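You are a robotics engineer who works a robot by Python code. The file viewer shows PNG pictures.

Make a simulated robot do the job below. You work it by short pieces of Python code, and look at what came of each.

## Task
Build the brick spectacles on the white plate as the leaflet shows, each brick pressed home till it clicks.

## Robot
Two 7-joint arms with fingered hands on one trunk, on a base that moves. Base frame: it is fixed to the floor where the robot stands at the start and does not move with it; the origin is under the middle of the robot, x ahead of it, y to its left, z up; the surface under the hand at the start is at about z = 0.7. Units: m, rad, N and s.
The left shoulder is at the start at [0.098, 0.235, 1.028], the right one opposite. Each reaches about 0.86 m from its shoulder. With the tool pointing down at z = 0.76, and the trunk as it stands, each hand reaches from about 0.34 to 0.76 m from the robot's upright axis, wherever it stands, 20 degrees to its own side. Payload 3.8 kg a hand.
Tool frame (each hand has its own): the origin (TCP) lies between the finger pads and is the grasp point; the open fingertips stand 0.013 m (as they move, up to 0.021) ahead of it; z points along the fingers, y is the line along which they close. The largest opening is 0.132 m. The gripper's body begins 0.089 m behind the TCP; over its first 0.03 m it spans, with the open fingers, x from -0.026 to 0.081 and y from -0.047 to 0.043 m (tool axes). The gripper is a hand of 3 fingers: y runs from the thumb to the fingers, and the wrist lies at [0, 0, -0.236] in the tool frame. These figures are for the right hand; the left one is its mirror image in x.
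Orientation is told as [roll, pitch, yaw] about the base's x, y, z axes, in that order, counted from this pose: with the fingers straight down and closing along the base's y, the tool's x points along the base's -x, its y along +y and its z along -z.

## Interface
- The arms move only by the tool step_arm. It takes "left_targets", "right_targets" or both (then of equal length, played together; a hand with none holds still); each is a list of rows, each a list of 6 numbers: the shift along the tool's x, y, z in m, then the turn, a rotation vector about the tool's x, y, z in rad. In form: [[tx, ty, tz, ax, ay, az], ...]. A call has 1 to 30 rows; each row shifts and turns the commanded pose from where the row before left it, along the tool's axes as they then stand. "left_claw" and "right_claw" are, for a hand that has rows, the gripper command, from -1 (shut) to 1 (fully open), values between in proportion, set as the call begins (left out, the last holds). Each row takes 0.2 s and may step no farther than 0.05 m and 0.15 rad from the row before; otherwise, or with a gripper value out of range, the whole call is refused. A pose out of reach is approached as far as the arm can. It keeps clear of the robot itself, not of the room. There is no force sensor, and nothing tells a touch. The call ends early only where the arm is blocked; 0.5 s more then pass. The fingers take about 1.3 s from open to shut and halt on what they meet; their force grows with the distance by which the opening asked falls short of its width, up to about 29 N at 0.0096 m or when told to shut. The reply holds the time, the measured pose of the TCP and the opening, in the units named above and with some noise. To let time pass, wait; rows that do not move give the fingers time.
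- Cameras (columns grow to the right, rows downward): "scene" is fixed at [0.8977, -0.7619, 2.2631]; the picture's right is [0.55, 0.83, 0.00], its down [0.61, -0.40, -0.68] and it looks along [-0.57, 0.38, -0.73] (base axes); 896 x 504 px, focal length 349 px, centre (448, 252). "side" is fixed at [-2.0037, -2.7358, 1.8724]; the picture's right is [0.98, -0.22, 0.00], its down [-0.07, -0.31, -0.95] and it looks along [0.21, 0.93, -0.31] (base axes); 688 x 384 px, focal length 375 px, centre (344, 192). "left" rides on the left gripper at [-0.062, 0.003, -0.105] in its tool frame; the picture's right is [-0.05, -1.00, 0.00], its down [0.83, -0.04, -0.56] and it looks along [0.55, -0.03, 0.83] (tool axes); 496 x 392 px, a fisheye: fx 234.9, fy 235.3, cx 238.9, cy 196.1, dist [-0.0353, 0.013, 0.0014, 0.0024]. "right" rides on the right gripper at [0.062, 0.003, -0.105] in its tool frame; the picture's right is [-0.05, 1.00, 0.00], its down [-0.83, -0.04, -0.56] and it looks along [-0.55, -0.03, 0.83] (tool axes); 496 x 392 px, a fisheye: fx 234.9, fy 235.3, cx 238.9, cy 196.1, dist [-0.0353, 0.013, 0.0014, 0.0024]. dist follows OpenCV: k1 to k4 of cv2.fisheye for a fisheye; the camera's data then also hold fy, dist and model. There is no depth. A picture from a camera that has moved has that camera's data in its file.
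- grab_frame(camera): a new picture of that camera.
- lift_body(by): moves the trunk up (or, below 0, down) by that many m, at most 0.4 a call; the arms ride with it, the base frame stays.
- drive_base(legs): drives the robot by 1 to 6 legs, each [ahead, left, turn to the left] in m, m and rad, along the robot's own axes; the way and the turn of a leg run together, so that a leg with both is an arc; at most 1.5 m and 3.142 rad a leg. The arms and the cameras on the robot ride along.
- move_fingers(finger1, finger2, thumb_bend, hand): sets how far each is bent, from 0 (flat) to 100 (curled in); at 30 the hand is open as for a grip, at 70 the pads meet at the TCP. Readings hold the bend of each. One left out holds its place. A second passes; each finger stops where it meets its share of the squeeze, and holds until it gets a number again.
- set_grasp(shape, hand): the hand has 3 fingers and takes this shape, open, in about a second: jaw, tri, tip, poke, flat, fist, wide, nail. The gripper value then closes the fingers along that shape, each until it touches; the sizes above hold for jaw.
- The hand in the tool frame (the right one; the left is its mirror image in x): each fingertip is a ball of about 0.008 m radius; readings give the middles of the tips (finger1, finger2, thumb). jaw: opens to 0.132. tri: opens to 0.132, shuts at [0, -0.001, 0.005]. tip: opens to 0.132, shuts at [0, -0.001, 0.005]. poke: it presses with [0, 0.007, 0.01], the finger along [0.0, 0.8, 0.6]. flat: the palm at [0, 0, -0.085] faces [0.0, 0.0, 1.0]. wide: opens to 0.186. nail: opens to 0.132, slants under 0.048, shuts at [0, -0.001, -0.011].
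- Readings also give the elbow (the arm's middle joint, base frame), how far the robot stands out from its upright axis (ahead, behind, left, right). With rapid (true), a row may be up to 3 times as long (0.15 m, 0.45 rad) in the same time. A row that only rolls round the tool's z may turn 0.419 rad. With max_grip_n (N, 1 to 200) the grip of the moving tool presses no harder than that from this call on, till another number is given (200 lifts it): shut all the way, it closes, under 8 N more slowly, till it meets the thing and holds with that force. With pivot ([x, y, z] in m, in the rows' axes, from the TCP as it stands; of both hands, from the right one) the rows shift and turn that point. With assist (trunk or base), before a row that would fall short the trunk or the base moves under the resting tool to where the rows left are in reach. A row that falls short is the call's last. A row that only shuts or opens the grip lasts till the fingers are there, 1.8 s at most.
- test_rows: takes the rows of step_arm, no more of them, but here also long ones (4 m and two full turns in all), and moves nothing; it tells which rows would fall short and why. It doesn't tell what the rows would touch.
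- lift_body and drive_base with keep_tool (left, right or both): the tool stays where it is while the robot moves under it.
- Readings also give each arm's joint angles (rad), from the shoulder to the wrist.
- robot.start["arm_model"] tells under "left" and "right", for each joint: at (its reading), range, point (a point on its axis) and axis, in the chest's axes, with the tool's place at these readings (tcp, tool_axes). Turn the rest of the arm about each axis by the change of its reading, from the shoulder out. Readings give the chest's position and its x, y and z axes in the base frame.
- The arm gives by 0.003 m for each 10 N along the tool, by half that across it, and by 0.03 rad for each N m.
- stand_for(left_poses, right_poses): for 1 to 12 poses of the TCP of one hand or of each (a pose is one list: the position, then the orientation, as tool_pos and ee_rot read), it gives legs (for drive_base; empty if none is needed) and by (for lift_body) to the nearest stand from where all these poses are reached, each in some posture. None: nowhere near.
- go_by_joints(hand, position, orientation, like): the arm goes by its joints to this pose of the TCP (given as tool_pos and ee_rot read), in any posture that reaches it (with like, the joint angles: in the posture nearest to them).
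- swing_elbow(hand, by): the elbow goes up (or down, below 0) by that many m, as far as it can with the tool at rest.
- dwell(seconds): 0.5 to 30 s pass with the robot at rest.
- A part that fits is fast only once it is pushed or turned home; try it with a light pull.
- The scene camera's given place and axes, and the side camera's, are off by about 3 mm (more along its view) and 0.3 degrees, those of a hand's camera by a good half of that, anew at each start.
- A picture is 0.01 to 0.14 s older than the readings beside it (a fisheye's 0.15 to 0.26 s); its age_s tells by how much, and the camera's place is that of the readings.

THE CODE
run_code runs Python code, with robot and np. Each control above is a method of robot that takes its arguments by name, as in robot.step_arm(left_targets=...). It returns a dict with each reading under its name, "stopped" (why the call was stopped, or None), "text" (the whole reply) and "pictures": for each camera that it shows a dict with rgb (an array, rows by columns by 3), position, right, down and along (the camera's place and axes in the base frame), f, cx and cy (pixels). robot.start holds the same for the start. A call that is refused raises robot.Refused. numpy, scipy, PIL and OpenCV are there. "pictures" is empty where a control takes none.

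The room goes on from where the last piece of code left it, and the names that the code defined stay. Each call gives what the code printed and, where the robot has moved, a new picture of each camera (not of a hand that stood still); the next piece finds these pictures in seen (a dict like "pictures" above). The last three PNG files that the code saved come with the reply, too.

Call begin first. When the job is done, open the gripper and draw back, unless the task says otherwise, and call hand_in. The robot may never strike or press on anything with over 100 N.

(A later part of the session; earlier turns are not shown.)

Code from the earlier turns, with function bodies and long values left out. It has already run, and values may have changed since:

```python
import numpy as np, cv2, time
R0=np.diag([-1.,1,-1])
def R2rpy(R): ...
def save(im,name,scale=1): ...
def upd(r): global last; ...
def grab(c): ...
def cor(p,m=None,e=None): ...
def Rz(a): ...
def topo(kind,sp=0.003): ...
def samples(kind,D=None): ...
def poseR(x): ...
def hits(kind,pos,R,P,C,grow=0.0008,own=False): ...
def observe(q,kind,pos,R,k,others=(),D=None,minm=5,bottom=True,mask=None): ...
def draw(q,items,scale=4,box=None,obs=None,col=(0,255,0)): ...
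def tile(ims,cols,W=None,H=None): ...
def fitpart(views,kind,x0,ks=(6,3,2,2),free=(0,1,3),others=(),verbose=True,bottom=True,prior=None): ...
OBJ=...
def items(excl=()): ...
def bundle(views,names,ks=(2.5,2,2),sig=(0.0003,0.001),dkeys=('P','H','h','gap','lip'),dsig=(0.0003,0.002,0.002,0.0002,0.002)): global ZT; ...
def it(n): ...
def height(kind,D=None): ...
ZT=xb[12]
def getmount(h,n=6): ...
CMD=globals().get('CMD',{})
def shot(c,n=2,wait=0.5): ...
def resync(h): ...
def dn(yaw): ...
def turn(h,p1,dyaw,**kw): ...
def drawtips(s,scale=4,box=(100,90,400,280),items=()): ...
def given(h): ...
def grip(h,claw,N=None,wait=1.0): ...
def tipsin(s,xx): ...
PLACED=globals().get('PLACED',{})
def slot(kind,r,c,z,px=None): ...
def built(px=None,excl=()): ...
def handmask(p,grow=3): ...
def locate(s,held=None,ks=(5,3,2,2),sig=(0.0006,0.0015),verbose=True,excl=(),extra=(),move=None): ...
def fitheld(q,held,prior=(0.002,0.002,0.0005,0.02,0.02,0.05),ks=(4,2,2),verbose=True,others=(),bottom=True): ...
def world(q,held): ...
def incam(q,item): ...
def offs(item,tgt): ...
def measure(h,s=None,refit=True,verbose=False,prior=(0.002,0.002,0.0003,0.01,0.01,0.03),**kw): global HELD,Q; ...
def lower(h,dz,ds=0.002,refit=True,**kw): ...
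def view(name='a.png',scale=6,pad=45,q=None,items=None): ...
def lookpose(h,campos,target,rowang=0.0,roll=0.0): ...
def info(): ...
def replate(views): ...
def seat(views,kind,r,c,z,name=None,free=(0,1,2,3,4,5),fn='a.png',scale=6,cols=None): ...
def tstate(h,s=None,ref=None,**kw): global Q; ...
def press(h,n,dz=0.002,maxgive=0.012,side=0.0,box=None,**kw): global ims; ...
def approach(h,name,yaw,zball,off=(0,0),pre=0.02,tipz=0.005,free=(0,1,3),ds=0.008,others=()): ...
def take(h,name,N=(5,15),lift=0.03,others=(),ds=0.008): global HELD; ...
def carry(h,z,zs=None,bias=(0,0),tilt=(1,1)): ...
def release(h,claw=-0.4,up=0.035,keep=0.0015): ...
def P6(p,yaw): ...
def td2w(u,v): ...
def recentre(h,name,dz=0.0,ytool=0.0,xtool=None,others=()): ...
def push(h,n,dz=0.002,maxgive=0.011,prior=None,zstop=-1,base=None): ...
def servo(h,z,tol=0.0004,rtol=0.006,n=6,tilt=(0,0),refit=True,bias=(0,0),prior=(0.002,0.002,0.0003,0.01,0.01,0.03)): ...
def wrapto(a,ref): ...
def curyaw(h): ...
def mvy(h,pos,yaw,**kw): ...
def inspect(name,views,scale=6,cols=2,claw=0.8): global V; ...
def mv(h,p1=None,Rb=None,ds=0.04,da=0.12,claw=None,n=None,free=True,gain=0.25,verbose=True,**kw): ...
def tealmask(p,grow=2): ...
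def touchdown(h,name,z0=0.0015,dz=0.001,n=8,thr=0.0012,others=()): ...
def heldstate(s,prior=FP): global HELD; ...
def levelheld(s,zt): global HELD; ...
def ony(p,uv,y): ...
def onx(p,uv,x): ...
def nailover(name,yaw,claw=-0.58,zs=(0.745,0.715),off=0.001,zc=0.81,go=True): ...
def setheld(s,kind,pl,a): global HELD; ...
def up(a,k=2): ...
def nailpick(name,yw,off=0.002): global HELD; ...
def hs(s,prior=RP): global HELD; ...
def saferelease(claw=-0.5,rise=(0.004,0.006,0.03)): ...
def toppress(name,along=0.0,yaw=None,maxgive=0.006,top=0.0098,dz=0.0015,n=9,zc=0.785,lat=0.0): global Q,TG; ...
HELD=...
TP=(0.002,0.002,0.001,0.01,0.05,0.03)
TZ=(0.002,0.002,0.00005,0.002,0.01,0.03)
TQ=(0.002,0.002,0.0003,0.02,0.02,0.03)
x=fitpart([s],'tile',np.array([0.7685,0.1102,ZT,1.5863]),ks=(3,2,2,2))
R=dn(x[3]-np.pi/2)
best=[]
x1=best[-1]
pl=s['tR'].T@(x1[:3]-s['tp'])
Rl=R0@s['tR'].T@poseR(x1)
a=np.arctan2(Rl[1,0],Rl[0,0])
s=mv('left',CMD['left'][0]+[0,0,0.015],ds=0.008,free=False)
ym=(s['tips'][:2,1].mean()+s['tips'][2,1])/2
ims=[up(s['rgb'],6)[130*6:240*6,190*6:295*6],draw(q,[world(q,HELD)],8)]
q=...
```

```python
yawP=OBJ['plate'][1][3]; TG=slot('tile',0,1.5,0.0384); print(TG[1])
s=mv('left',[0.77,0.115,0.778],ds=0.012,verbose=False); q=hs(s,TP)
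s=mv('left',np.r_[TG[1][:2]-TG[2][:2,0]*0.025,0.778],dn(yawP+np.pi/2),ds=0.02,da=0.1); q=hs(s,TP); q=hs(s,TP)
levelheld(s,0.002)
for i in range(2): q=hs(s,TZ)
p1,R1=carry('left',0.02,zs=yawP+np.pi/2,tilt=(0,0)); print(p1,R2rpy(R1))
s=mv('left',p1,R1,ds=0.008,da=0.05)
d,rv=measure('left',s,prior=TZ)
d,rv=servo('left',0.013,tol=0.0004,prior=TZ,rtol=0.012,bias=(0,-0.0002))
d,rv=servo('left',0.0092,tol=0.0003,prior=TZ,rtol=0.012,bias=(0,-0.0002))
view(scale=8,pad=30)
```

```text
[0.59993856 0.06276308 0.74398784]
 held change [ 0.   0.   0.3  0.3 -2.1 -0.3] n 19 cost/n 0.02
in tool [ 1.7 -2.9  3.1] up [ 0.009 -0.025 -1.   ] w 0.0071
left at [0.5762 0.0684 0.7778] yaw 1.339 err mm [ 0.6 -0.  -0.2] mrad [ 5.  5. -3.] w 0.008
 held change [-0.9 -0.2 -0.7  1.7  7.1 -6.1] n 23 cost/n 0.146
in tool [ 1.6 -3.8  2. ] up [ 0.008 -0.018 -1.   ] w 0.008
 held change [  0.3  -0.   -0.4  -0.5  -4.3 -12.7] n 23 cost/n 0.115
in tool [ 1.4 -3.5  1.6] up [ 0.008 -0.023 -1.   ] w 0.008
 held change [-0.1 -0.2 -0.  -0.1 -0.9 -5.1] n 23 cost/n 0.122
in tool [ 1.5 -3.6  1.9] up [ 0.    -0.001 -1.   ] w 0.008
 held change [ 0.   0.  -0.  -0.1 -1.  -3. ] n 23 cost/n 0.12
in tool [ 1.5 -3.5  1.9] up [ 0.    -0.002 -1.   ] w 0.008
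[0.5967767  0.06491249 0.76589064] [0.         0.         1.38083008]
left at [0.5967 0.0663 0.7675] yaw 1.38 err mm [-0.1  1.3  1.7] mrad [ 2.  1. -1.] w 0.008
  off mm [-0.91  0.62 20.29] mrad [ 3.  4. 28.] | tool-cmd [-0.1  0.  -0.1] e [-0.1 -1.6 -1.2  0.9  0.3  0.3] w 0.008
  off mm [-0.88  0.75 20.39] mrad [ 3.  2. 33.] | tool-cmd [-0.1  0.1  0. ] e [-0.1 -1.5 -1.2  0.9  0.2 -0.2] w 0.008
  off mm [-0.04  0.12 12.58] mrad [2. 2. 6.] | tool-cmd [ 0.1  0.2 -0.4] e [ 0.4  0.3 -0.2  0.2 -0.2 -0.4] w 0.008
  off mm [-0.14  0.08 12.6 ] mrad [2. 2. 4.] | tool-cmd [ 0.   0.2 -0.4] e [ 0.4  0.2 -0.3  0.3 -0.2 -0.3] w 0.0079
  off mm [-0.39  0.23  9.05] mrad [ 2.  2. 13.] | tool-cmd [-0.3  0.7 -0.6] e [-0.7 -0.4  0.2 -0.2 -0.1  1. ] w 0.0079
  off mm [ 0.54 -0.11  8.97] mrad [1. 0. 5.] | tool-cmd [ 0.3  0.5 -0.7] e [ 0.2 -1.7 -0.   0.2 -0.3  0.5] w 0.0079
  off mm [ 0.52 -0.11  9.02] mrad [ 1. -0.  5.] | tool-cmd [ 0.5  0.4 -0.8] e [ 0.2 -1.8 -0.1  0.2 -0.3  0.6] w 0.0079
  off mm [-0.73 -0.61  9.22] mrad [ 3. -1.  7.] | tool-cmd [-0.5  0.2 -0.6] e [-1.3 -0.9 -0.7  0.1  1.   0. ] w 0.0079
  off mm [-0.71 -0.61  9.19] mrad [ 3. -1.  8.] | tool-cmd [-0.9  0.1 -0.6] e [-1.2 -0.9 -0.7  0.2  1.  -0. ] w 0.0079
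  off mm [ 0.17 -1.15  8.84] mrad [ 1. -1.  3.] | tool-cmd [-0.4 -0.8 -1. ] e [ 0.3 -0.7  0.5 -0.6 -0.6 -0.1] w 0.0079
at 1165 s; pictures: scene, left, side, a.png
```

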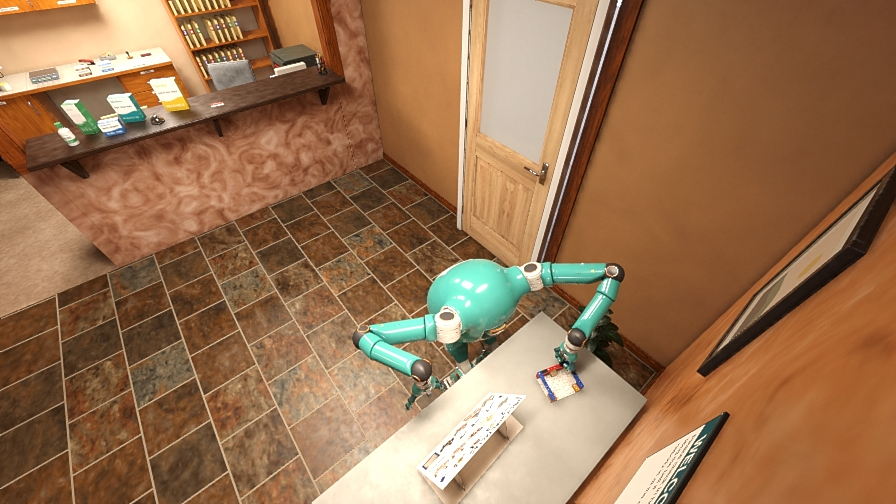

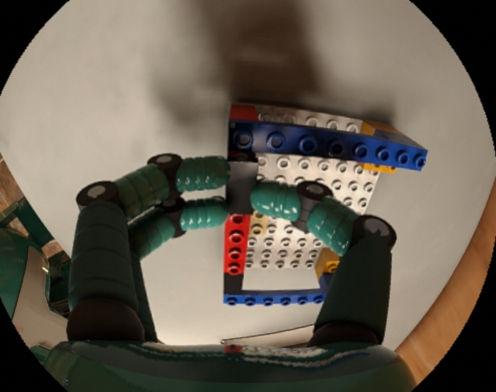

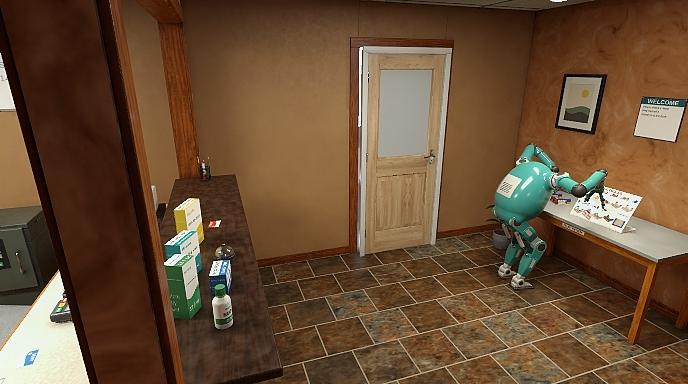

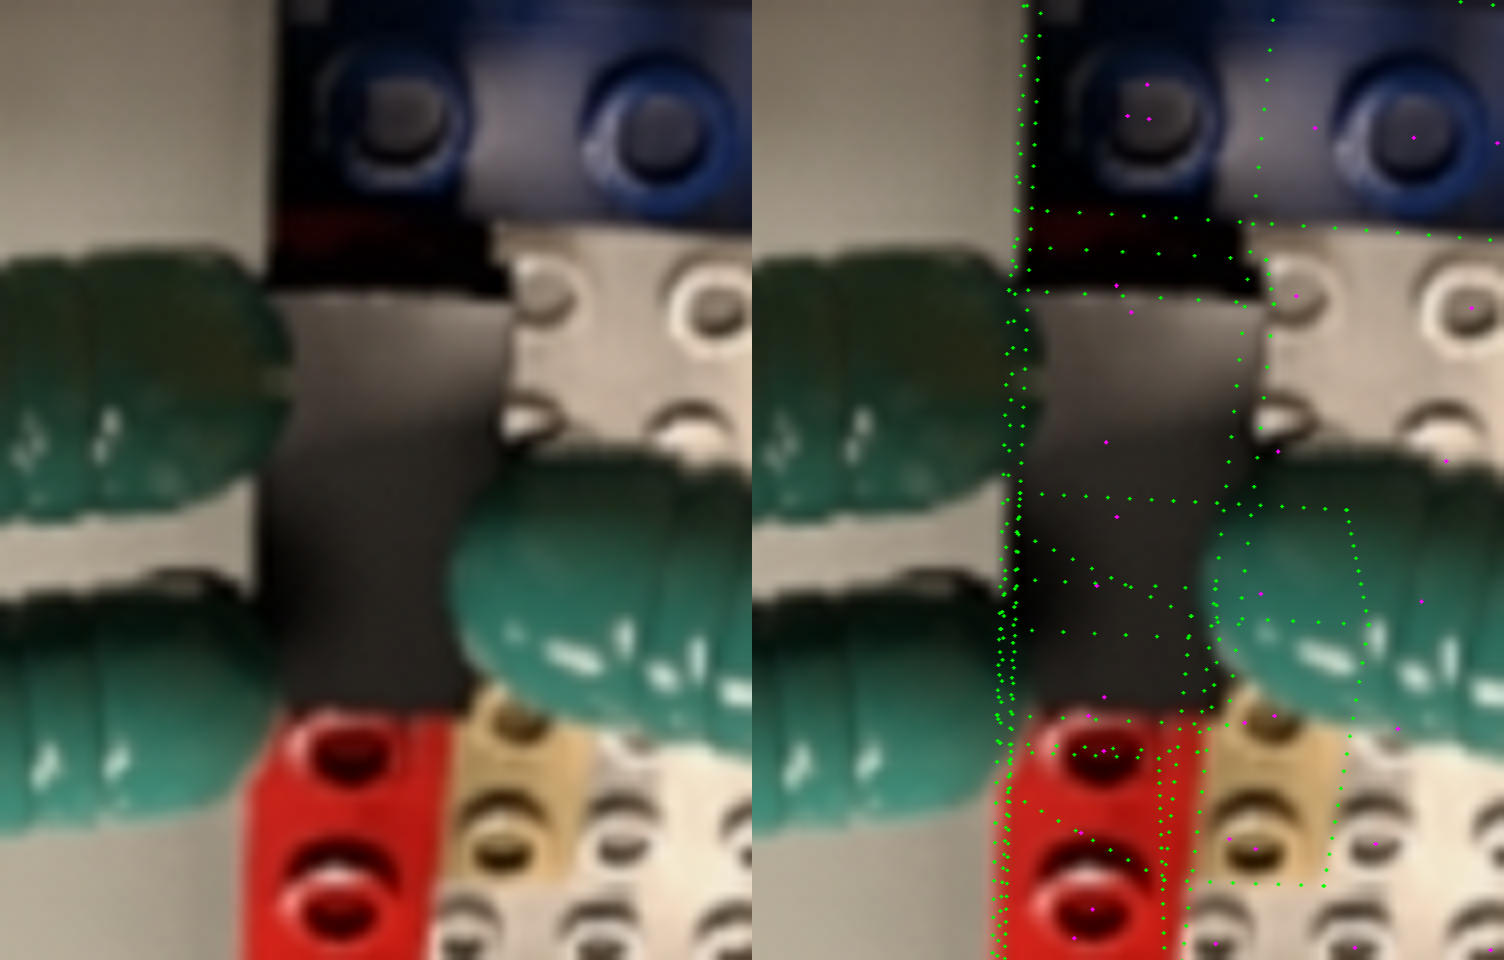

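```python
d,rv=servo('left',0.0085,tol=0.00035,prior=TZ,rtol=0.015,bias=(0,-0.00015),n=10)
```

```text
off mm [ 0.15 -1.13  8.86] mrad [ 1. -2.  2.] | tool-cmd [-0.5 -0.7 -1. ] e [ 0.2 -0.7  0.5 -0.5 -0.7 -0.1] w 0.0079
  off mm [ 0.56 -0.05  9.08] mrad [ 2. -2.  7.] | tool-cmd [ 0.1 -0.5 -0.5] e [-0.9 -0.4  0.5 -0.6  0.1 -0.2] w 0.0079
  off mm [ 0.6  -0.13  7.94] mrad [ 1. -2. 10.] | tool-cmd [ 0.3 -0.6 -1.3] e [ 0.2 -0.4  0.2  0.4 -0.9  1.3] w 0.0079
  off mm [-0.31  0.33  9.07] mrad [ 2. -2.  8.] | tool-cmd [-0.2 -0.1 -0.4] e [-1.2 -1.3 -0.2  0.1 -0.3  2.1] w 0.0079
  off mm [0.38 0.4  9.01] mrad [ 2. -1. 19.] | tool-cmd [-0.3  0.1 -0.2] e [-1.2 -1.3 -0.2  0.2 -0.2  2.2] w 0.0074
  off mm [0.38 0.25 8.81] mrad [ 1. -2. 15.] | tool-cmd [-0.1  0.2 -0.2] e [-0.4  0.4 -0.4  0.6 -0.2  0.7] w 0.0074
  off mm [-0.09 -0.68  8.83] mrad [ 1. -2. 11.] | tool-cmd [-0.5 -0.5 -0. ] e [-0.7 -0.5  0.1 -0.2  0.1  0.3] w 0.0074
  off mm [-0.44  0.43  7.83] mrad [ 2. -1. -3.] | tool-cmd [-0.1  0.2 -0.8] e [-1.7 -0.2  0.4  0.1  0.2  1.3] w 0.0067
  off mm [-0.43  0.34  8.92] mrad [ 3. -2.  1.] | tool-cmd [-0.2  0.5 -0. ] e [-0.7  0.   0.2 -0.2  0.6  0.6] w 0.0067
  off mm [-0.76 -0.47  8.92] mrad [ 2. -0. -6.] | tool-cmd [-0.9 -0.1  0.2] e [-0.3  0.4 -0.6  0.8  0.2  1.2] w 0.0067
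  off mm [-0.8  -0.61  8.06] mrad [ 2. -1. -9.] | tool-cmd [-1.3 -0.3 -0.5] e [-0.8 -0.3  0.1 -0.3  0.   0.2] w 0.0067
at 1175 s; pictures: scene, side
```

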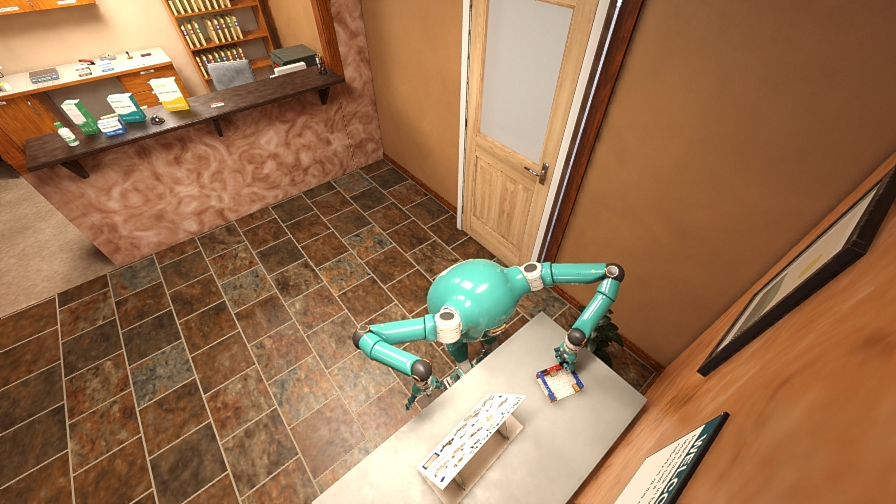

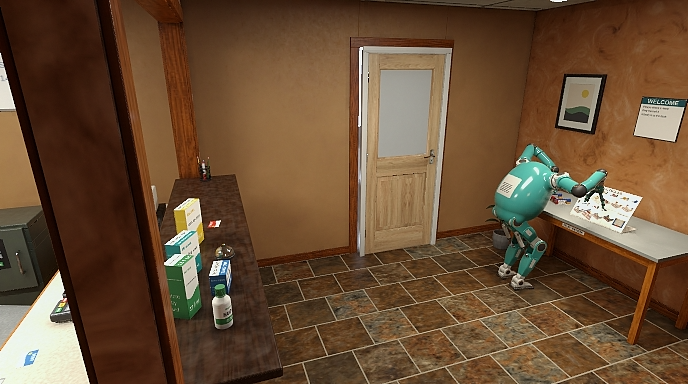

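```python
def nudge(e,dz=0.0):
    s=mv('left',CMD['left'][0]-TG[2]@np.r_[e[:2],dz],ds=0.003,free=False,verbose=False); return measure('left',s,prior=TZ)
b=np.array([0,-0.00015,0])
for i in range(12):
    e=d-b
    if abs(e[0])<0.00055 and abs(e[1])<0.0003: break
    d,rv=nudge(e*0.5*(np.abs(e)>0.00025))
ok=abs((d-b)[0])<0.00055 and abs((d-b)[1])<0.0003; print(ok)
if ok:
    g0=Q['tp']-CMD['left'][0]
    for i in range(8):
        d,rv=lower('left',0.001,prior=TZ if i<1 else TQ); g=Q['tp']-CMD['left'][0]
        if g[2]-g0[2]>0.0017: break
        if (abs(d[1]-b[1])>0.0006 or abs(d[0])>0.0009) and d[2]>0.0065: print('off'); break
view(scale=8,pad=30)
```

```text
off mm [ 0.23 -0.79  7.79] mrad [ 3. -0. -1.] | tool-cmd [-0.8 -0.8 -0.7] e [-0.9 -0.4 -0.5  0.5  0.   1. ] w 0.0067
  off mm [-1.03  0.26  8.03] mrad [  3.  -2. -12.] | tool-cmd [-1.3  0.4 -0.6] e [-0.8 -0.1 -0.1  0.1  0.3  0.2] w 0.008
  off mm [-0.07 -0.29  7.87] mrad [  2.  -3. -21.] | tool-cmd [-0.8 -0.  -0.8] e [-0.6 -1.  -0.3  0.7  0.5  0.5] w 0.008
True
  off mm [-0.06  0.03  7.75] mrad [  2.  -3. -20.] | tool-cmd [-0.8  0.   0.2] e [-0.5 -1.  -0.3  0.7  0.4  0.6] w 0.0071
  off mm [-0.08  0.08  6.26] mrad [ 10.  -4. -21.] | tool-cmd [-0.8  0.  -0.2] e [ 0.2 -0.4 -0.2  0.2  0.3 -0.6] w 0.0071
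  off mm [ 0.47 -0.07  4.77] mrad [ 18.  -0. -19.] | tool-cmd [-0.9 -0.2 -0.7] e [-1.4 -1.6  0.3  0.  -0.2 -0. ] w 0.007
  off mm [ 0.44 -0.16  3.81] mrad [ 20.   1. -13.] | tool-cmd [-1.  -0.2 -0.7] e [ 0.5 -0.4  0.3  0.4 -0.5  3. ] w 0.0071
  off mm [ 0.1  -0.31  3.33] mrad [ 25.   1. -13.] | tool-cmd [-1.6 -0.3 -0.1] e [-1.9  0.4 -0.1  0.1  0.2  3. ] w 0.007
  off mm [ 0.04 -0.44  2.78] mrad [21. -1. -9.] | tool-cmd [-1.6 -0.3  0.3] e [-1.5 -1.2 -0.   0.6  0.3  5.2] w 0.0071
  off mm [ 0.04 -0.45  2.59] mrad [21.  0. -6.] | tool-cmd [-1.6 -0.3  1.1] e [-1.5 -1.2 -0.1  0.6  0.1  5.5] w 0.0074
at 1185 s; pictures: scene, left, side, a.png
```

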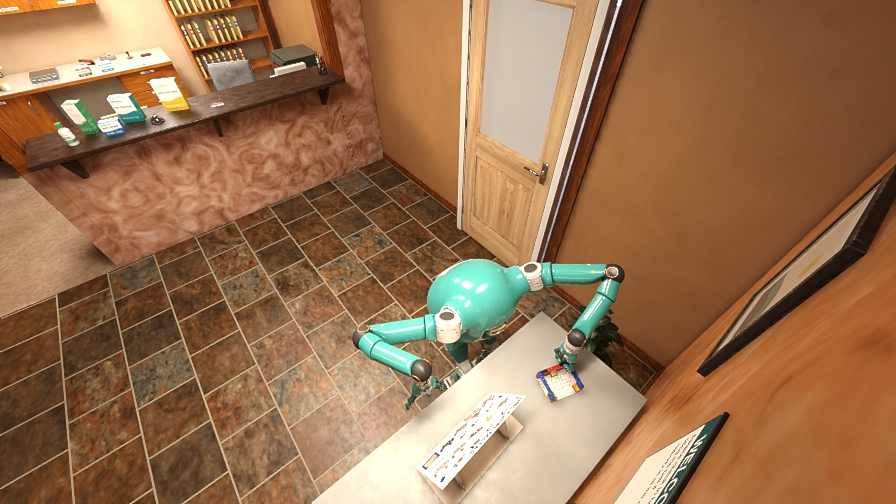

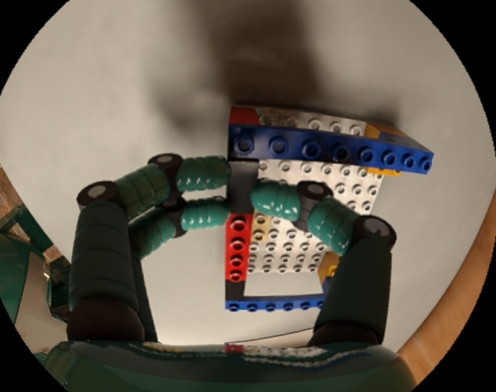

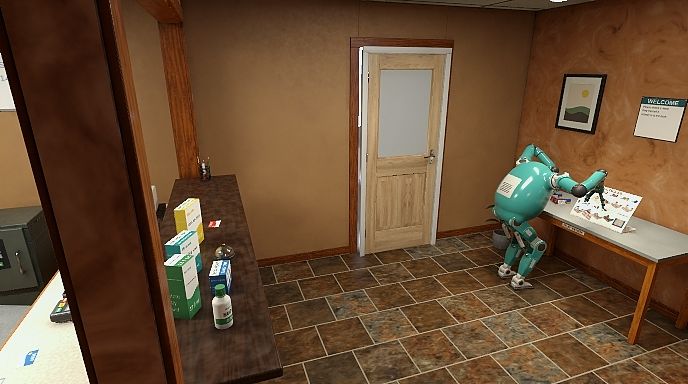

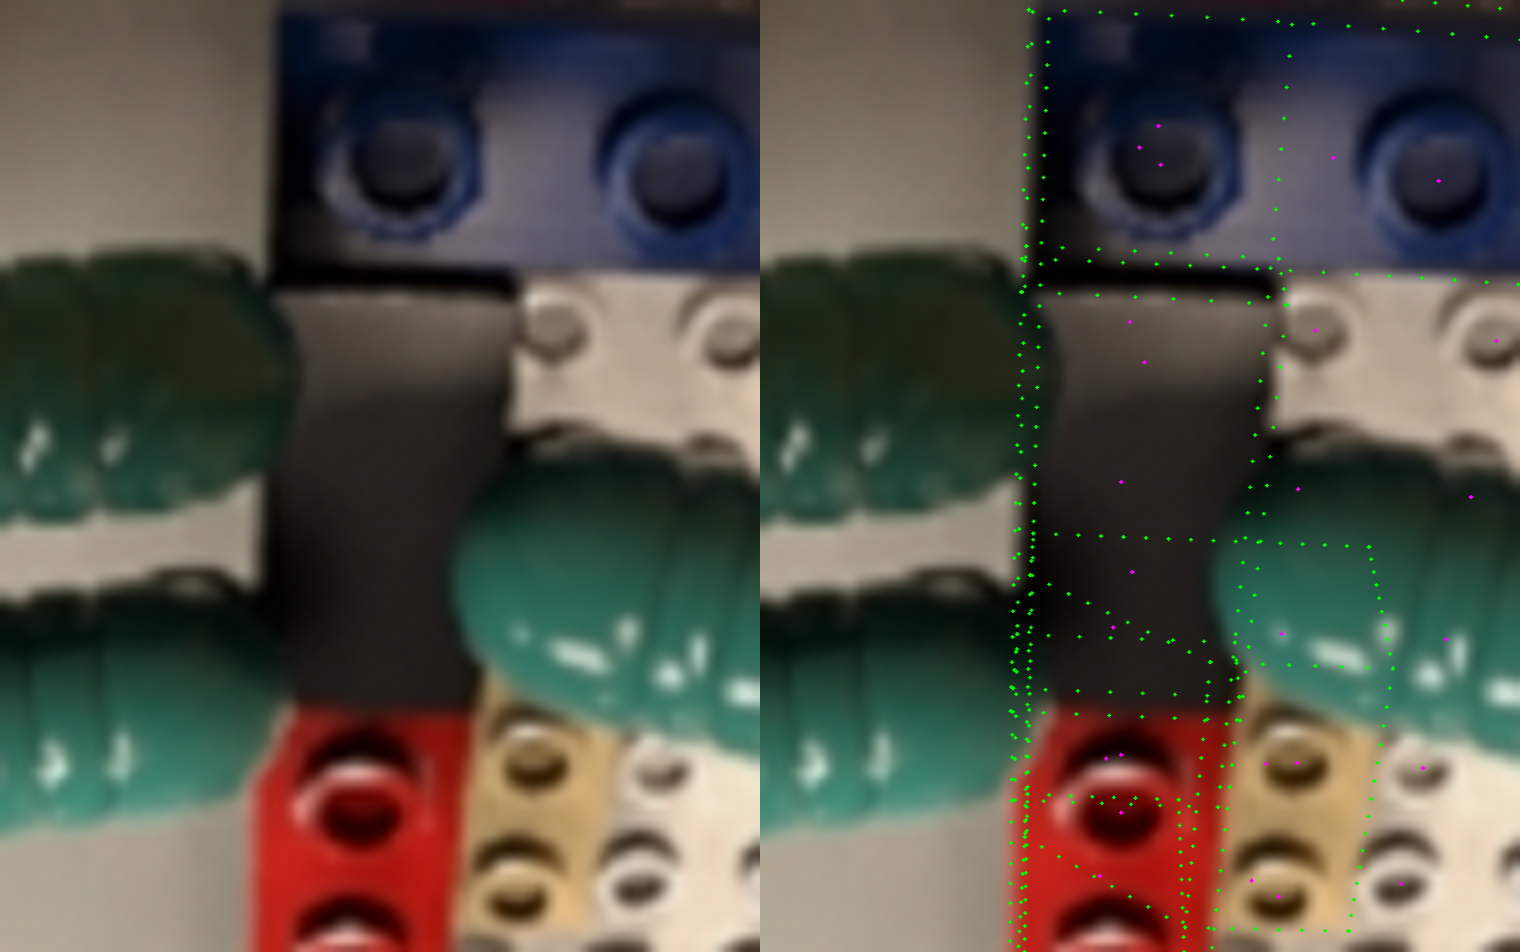

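```python
for i in range(8):
    d,rv=lower('left',0.001,prior=TQ); g=Q['tp']-CMD['left'][0]
    if g[2]-g0[2]>0.0045 or (d[2]<0.0002 and g[2]-g0[2]>0.0025): break
view('b.png',scale=8,pad=30)
if d[2]<0.0005:
    s=saferelease(claw=-0.52); PLACED['k1']=('tile',0,1.5,0.0384); OBJ.pop('k1')
```

```text
off mm [ 0.03 -0.51  2.01] mrad [21.  0. -7.] | tool-cmd [-1.6 -0.3  1.5] e [-2.6  0.5 -0.   0.7  0.8  6.1] w 0.0083
  off mm [ 0.04 -0.6   0.48] mrad [14. -2. -7.] | tool-cmd [-1.5 -0.3  0.9] e [-1.5 -0.2  0.6 -0.3  0.1  4.4] w 0.0084
  off mm [ 0.03 -0.61  0.19] mrad [15. -4. -5.] | tool-cmd [-1.5 -0.4  1.6] e [-1.5 -0.2  0.6 -0.4  0.1  4.6] w 0.0081
  off mm [ 0.08 -0.77 -0.48] mrad [ 4. -4. -3.] | tool-cmd [-1.5 -0.2  1.8] e [-1.4 -1.   0.1 -0.6  0.4  4.7] w 0.0082
w 0.0305 [[-0.0125, 0.0241, -0.0108], [0.0118, 0.0247, -0.0107], [-0.0002, -0.0244, -0.0123]] [65.0, 65.0, 48.0]
rise 0 plate apparent shift mm [ 1.2  0.8 -0.1]
rise 0.004 plate apparent shift mm [2.6 0.3 0.6]
rise 0.006 plate apparent shift mm [ 2.5 -0.3 -1.2]
rise 0.03 plate apparent shift mm [1.1 0.4 0. ]
at 1197 s; pictures: scene, left, side, b.png, a.png
```

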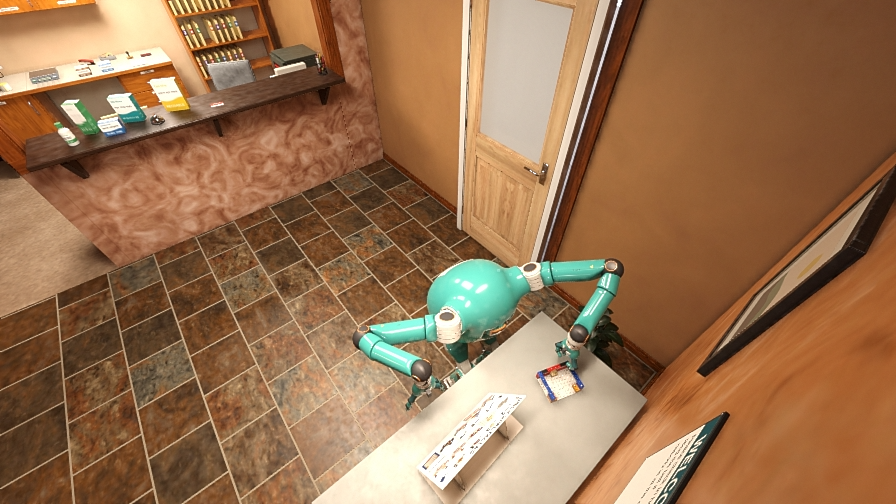

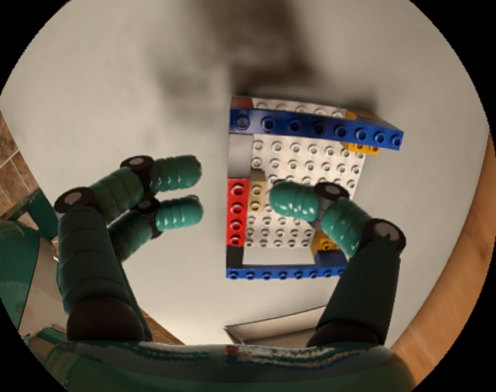

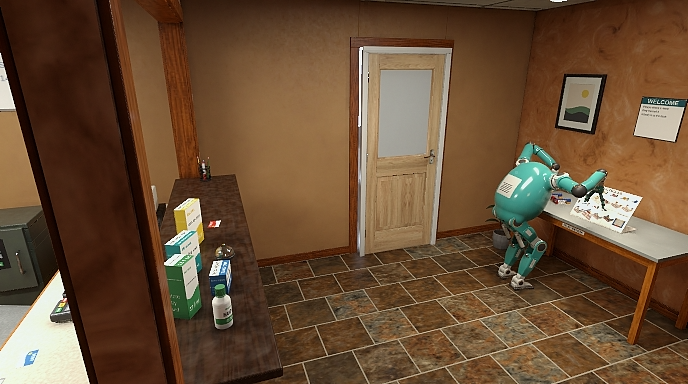

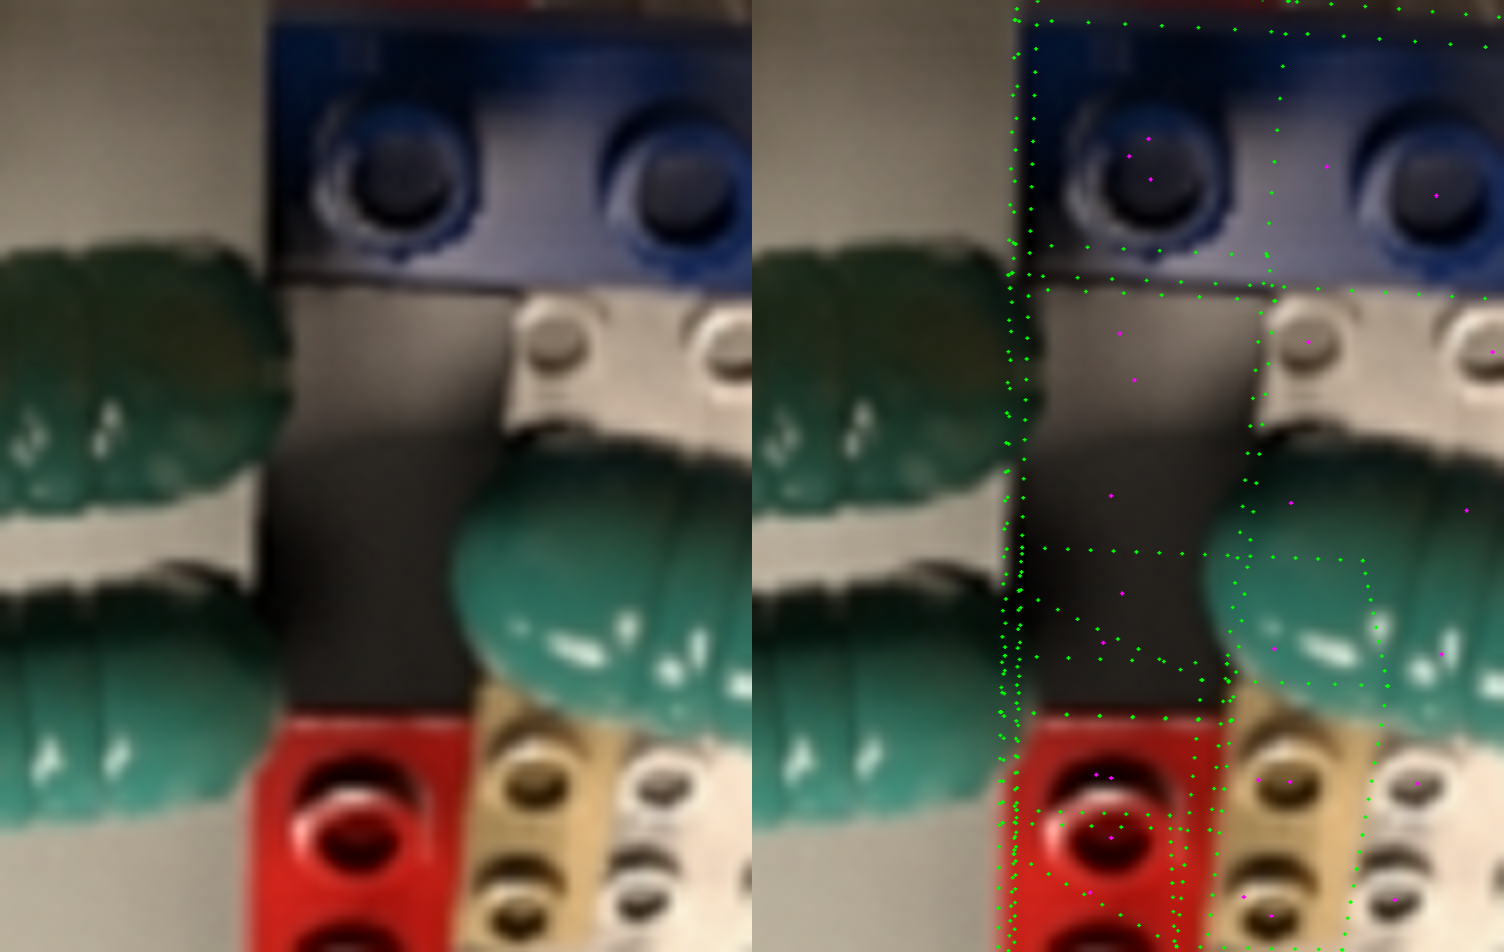

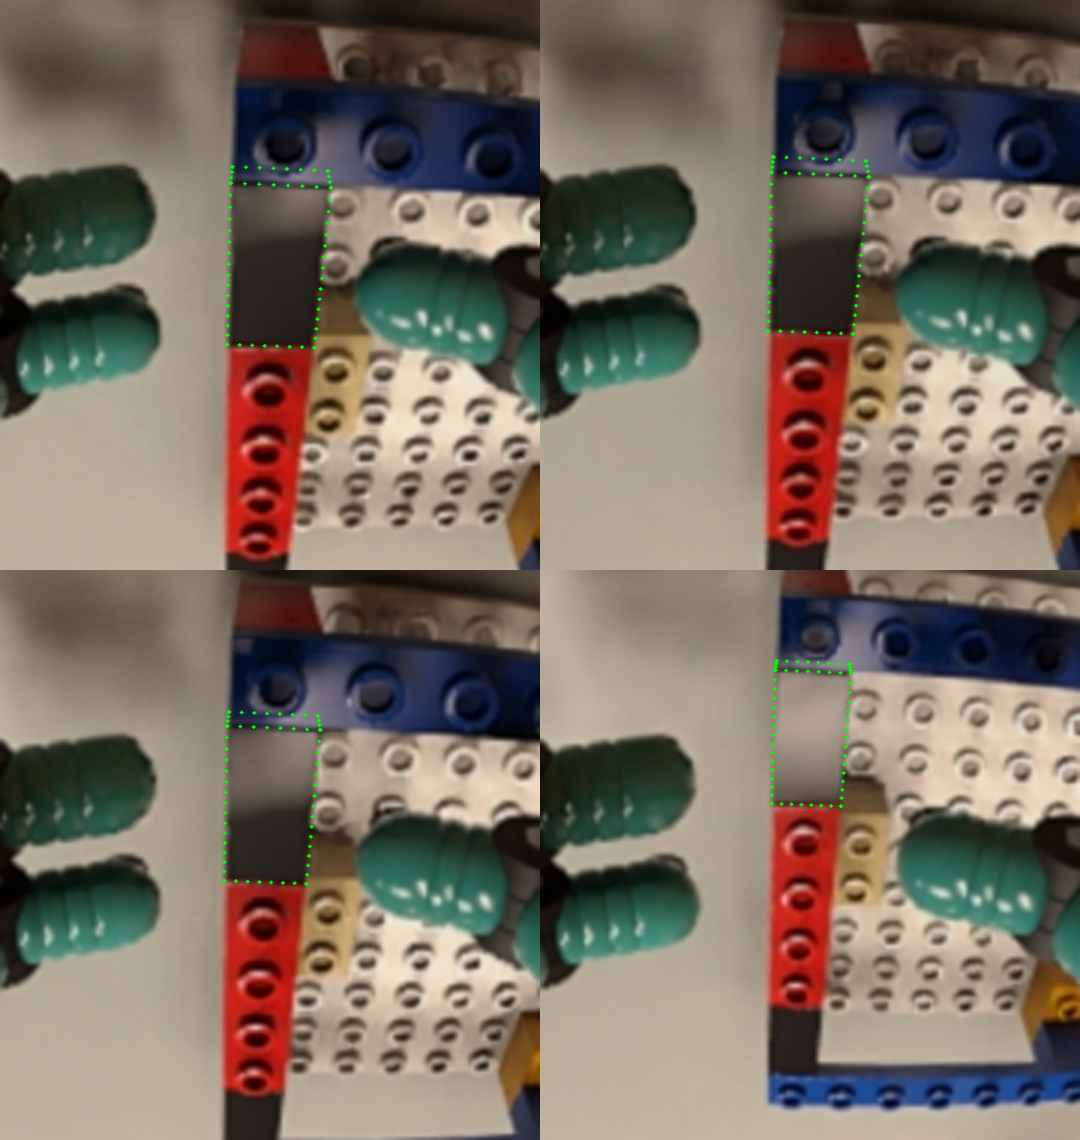

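```python
s=mv('left',np.r_[CMD['left'][0][:2],0.805],verbose=False)
upd(robot.set_grasp(shape='jaw',hand='left'))
d=inspect('k1',[(0.0,0.0,0.79,1.57),(0.0,-0.04,0.79,1.57),(0.02,-0.03,0.785,0.0)],scale=6,claw=0.8)
grip('left',-1,200,0.8)
ims=[]
for nm in ('k1','k2'):
    print(nm); ims+=toppress(nm,0.0,top=0.0084,maxgive=0.0058,n=10)[:2]
save(tile(ims,4),'b.png')
```

```text
w 0.1179 [[-0.0112, 0.0666, 0.0053], [0.0116, 0.067, 0.0058], [-0.0009, -0.0692, 0.0042]] [34.0, 34.0, 34.0]
[2.431, 1.216, -1.967, 2.204, -1.421, 1.098, -0.429]
plate moved mm/mrad [ 1.4  0.4  0.1 -6. ] scatter [0.1 0.2 0.4 0.6]
k1 seat off mm [ 0.09 -0.59  0.14] mrad [ 16.   3. -14.]
w 0.0 [[-0.0121, -0.0002, 0.0033], [0.0121, 0.0004, 0.0025], [0.0004, 0.0, 0.0004]] [74.0, 73.0, 73.0]
k1
  tcp [-0.1  0.2 23.3] give [-0.1  0.2  0. ] tips [[0.0, 12.0, 20.0], [-1.0, -12.0, 21.0], [-0.0, -0.0, 23.0]] e [-0.   0.1 -0.  -0.   0.   2. ]
  tcp [-0.2  0.3 22.4] give [-0.2  0.4  0.6] tips [[-0.0, 12.0, 19.0], [-1.0, -12.0, 20.0], [-0.0, -0.0, 22.0]] e [ 0.4  0.2 -0.8  0.7 -0.  -0.8]
  tcp [-0.3  0.2 20.1] give [-0.3  0.3 -0.2] tips [[-0.0, 12.0, 17.0], [-1.0, -12.0, 18.0], [-0.0, -0.0, 20.0]] e [ 1.3 -0.8 -0.1  0.1 -0.8 -0.7]
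  tcp [-0.3  0.2 19.3] give [-0.3  0.3  0.5] tips [[-0.0, 12.0, 16.0], [-1.0, -12.0, 17.0], [-0.0, -0.0, 19.0]] e [-1.3  0.2 -1.   0.9  0.3  0.3]
  tcp [-0.5  0.2 19.1] give [-0.5  0.3  1.8] tips [[-0.0, 12.0, 16.0], [-1.0, -12.0, 17.0], [-0.0, -0.0, 19.0]] e [-1.3  0.2 -0.9  1.2  0.2  0.2]
  tcp [-0.6  0.1 19. ] give [-0.6  0.3  3.2] tips [[-0.0, 12.0, 16.0], [-1.0, -12.0, 16.0], [-1.0, -0.0, 19.0]] e [-1.3  0.2 -0.9  1.1  0.2  0.4]
  tcp [-0.8  0.1 18.8] give [-0.9  0.3  4.5] tips [[-0.0, 12.0, 16.0], [-1.0, -12.0, 16.0], [-1.0, -0.0, 18.0]] e [-0.2 -0.4 -0.8  0.7 -0.  -0.3]
  tcp [-0.7  0.1 18.7] give [-0.7  0.3  6. ] tips [[-0.0, 12.0, 16.0], [-1.0, -12.0, 16.0], [-1.0, -0.0, 18.0]] e [-0.2 -0.4 -0.7  0.9 -0.  -0.5]
  tcp [-0.3  0.4 22.7] give [-0.3  0.5 -0.6] tips [[-0.0, 13.0, 20.0], [-1.0, -12.0, 20.0], [-0.0, 0.0, 22.0]] e [ 0.2 -0.7  0.5 -0.7  0.1  0.5]
k2
  tcp [ 0.6  0.6 22.7] give [ 0.4  0.9 -0.2] tips [[1.0, 13.0, 20.0], [0.0, -12.0, 20.0], [1.0, 0.0, 22.0]] e [-0.6  1.1  0.5 -0.4 -0.5 -1.2]
  tcp [ 0.3 -0.4 22.6] give [ 0.3  0.5 -0.4] tips [[0.0, 12.0, 20.0], [-0.0, -13.0, 20.0], [0.0, -1.0, 22.0]] e [-0.3  0.   0.7 -0.8  0.2 -0.6]
  tcp [ 0.3 -0.3 21.8] give [0.4 0.7 0.3] tips [[0.0, 12.0, 19.0], [-0.0, -12.0, 19.0], [0.0, -1.0, 21.0]] e [ 1.2  0.5 -1.   0.3  0.3 -2. ]
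  tcp [ 0.3 -0.4 20.4] give [0.4 0.5 0.5] tips [[0.0, 12.0, 17.0], [-0.0, -13.0, 18.0], [0.0, -1.0, 20.0]] e [ 0.   0.5 -0.6 -0.2  0.7 -0.7]
  tcp [ 0.3 -0.3 19.5] give [0.4 0.6 1.1] tips [[0.0, 12.0, 17.0], [-0.0, -12.0, 17.0], [0.0, -1.0, 19.0]] e [ 0.7 -0.3 -0.2 -0.3  0.   1. ]
  tcp [ 0.3 -0.4 19.2] give [0.4 0.6 2.2] tips [[2.0, 12.0, 16.0], [-0.0, -12.0, 17.0], [0.0, -1.0, 19.0]] e [ 0.7 -0.4 -0.3 -0.3  0.2  1.1]
  tcp [ 0.1 -0.5 19. ] give [0.2 0.6 3.5] tips [[1.0, 12.0, 16.0], [-0.0, -13.0, 16.0], [0.0, -1.0, 19.0]] e [ 0.8  0.9  0.4 -0.3 -0.2 -0. ]
  tcp [ 0.  -0.5 18.8] give [0.1 0.6 4.9] tips [[1.0, 12.0, 16.0], [2.0, -13.0, 16.0], [0.0, -1.0, 18.0]] e [ 0.8  1.   0.4 -0.4 -0.3 -0. ]
  tcp [-0.  -0.5 18.7] give [-0.   0.5  6.3] tips [[1.0, 11.0, 16.0], [2.0, -13.0, 16.0], [-0.0, -1.0, 18.0]] e [ 0.5  0.9 -0.8  0.1  0.9  0.4]
  tcp [-0.1  0.2 23.4] give [0.1 1.3 0.2] tips [[1.0, 12.0, 20.0], [-0.0, -12.0, 20.0], [-0.0, -0.0, 23.0]] e [ 1.   1.3  0.6 -0.4 -0.5 -0.2]
at 1254 s; pictures: scene, left, side, a.png
```

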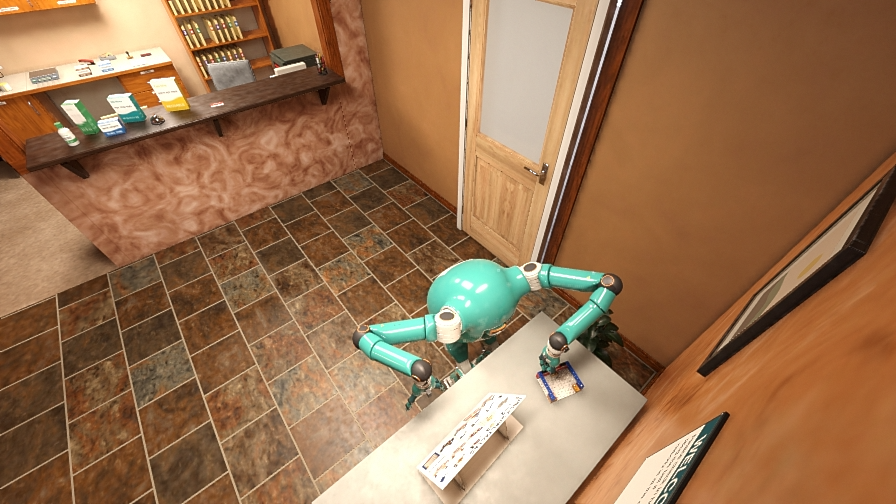

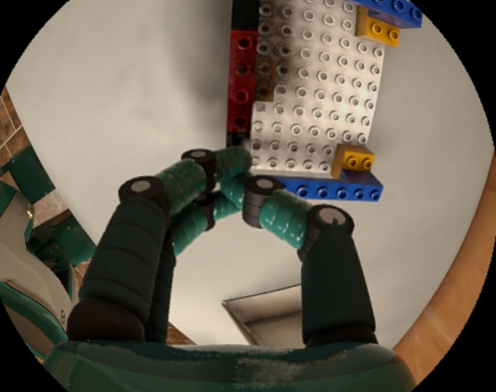

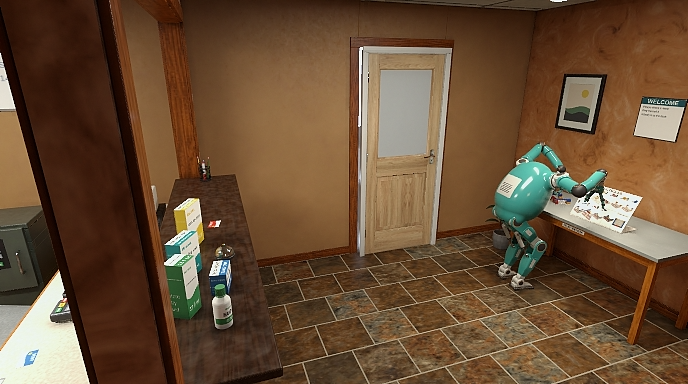

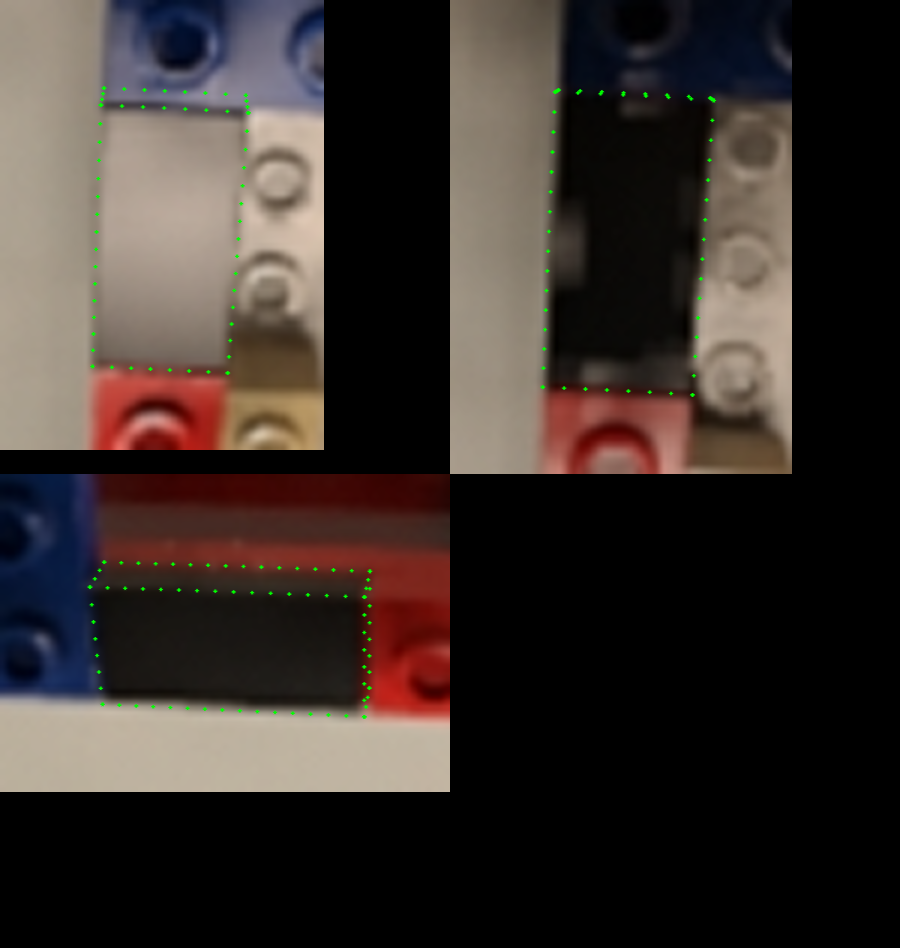

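```python
mv('left',np.r_[CMD['left'][0][:2],0.80],verbose=False)
grip('left',1.0,None,0.6)
px=OBJ['plate'][1]; V=[]
for dx,dy,z,dyw in [(0,0.03,0.80,1.57),(-0.05,0.0,0.80,2.75),(-0.02,0.03,0.80,0.8),(0.0,0.0,0.80,0.0),(-0.03,0.0,0.80,-0.05),(0.0,-0.04,0.80,-1.3)]:
    V.append(mvy('left',np.r_[px[:2]+Rz(px[3])[:2,:2]@[dx,dy],z],px[3]+dyw,verbose=False))
replate(V); print(OBJ['plate'][1],'from start mm',((OBJ['plate'][1][:2]-[0.6395,0.0044])*1000).round(1))
for n,(k,r,c_,z) in PLACED.items(): seat(V,k,r,c_,z,name=n,fn=None,free=(0,1,2,3))
save(tile([up(v['rgb'],2)[60:620,160:860] for v in V],3),'a.png')
rr=shot('right',n=3)
save(np.rot90(up(rr['rgb'][160:360,150:460],5),2).copy(),'b.png')
```

```text
w 0.1311 [[-0.0122, 0.0738, 0.0045], [0.0124, 0.0742, 0.0061], [-0.0001, -0.0753, 0.0037]] [30.0, 30.0, 30.0]
plate moved mm/mrad [-0.2 -0.8  0.2 -0.1] scatter [0.6 0.6 0.3 0.8]
[ 0.64470703  0.00308711  0.69898784 -0.23424126] from start mm [ 5.2 -1.3]
tan seat off mm [-0.03 -0.1  -0.21] mrad [0. 0. 5.]
w1 seat off mm [-1.01  1.65 -1.19] mrad [ 0.  0. 22.]
w2 seat off mm [0.05 0.1  0.53] mrad [ 0.  0. -2.]
y1 seat off mm [0.2  0.04 0.04] mrad [  0.   0. -21.]
y2 seat off mm [ 0.2  -0.16  0.2 ] mrad [0. 0. 4.]
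b2b seat off mm [0.06 0.06 6.5 ] mrad [ 0.  0. -1.]
b2a seat off mm [ 0.1  -0.15  6.29] mrad [0. 0. 1.]
b8a seat off mm [0.15 0.1  0.25] mrad [0. 0. 1.]
b8b seat off mm [ 0.08 -0.22 -0.19] mrad [0. 0. 1.]
r4 seat off mm [-0.09  0.08 -0.38] mrad [ 0.  0. -2.]
k2 seat off mm [-0.13 -1.01 -0.14] mrad [ 0.  0. -3.]
k1 seat off mm [-0.06  0.36 -0.26] mrad [ 0.  0. -5.]
at 1275 s; pictures: scene, left, side, b.png
```

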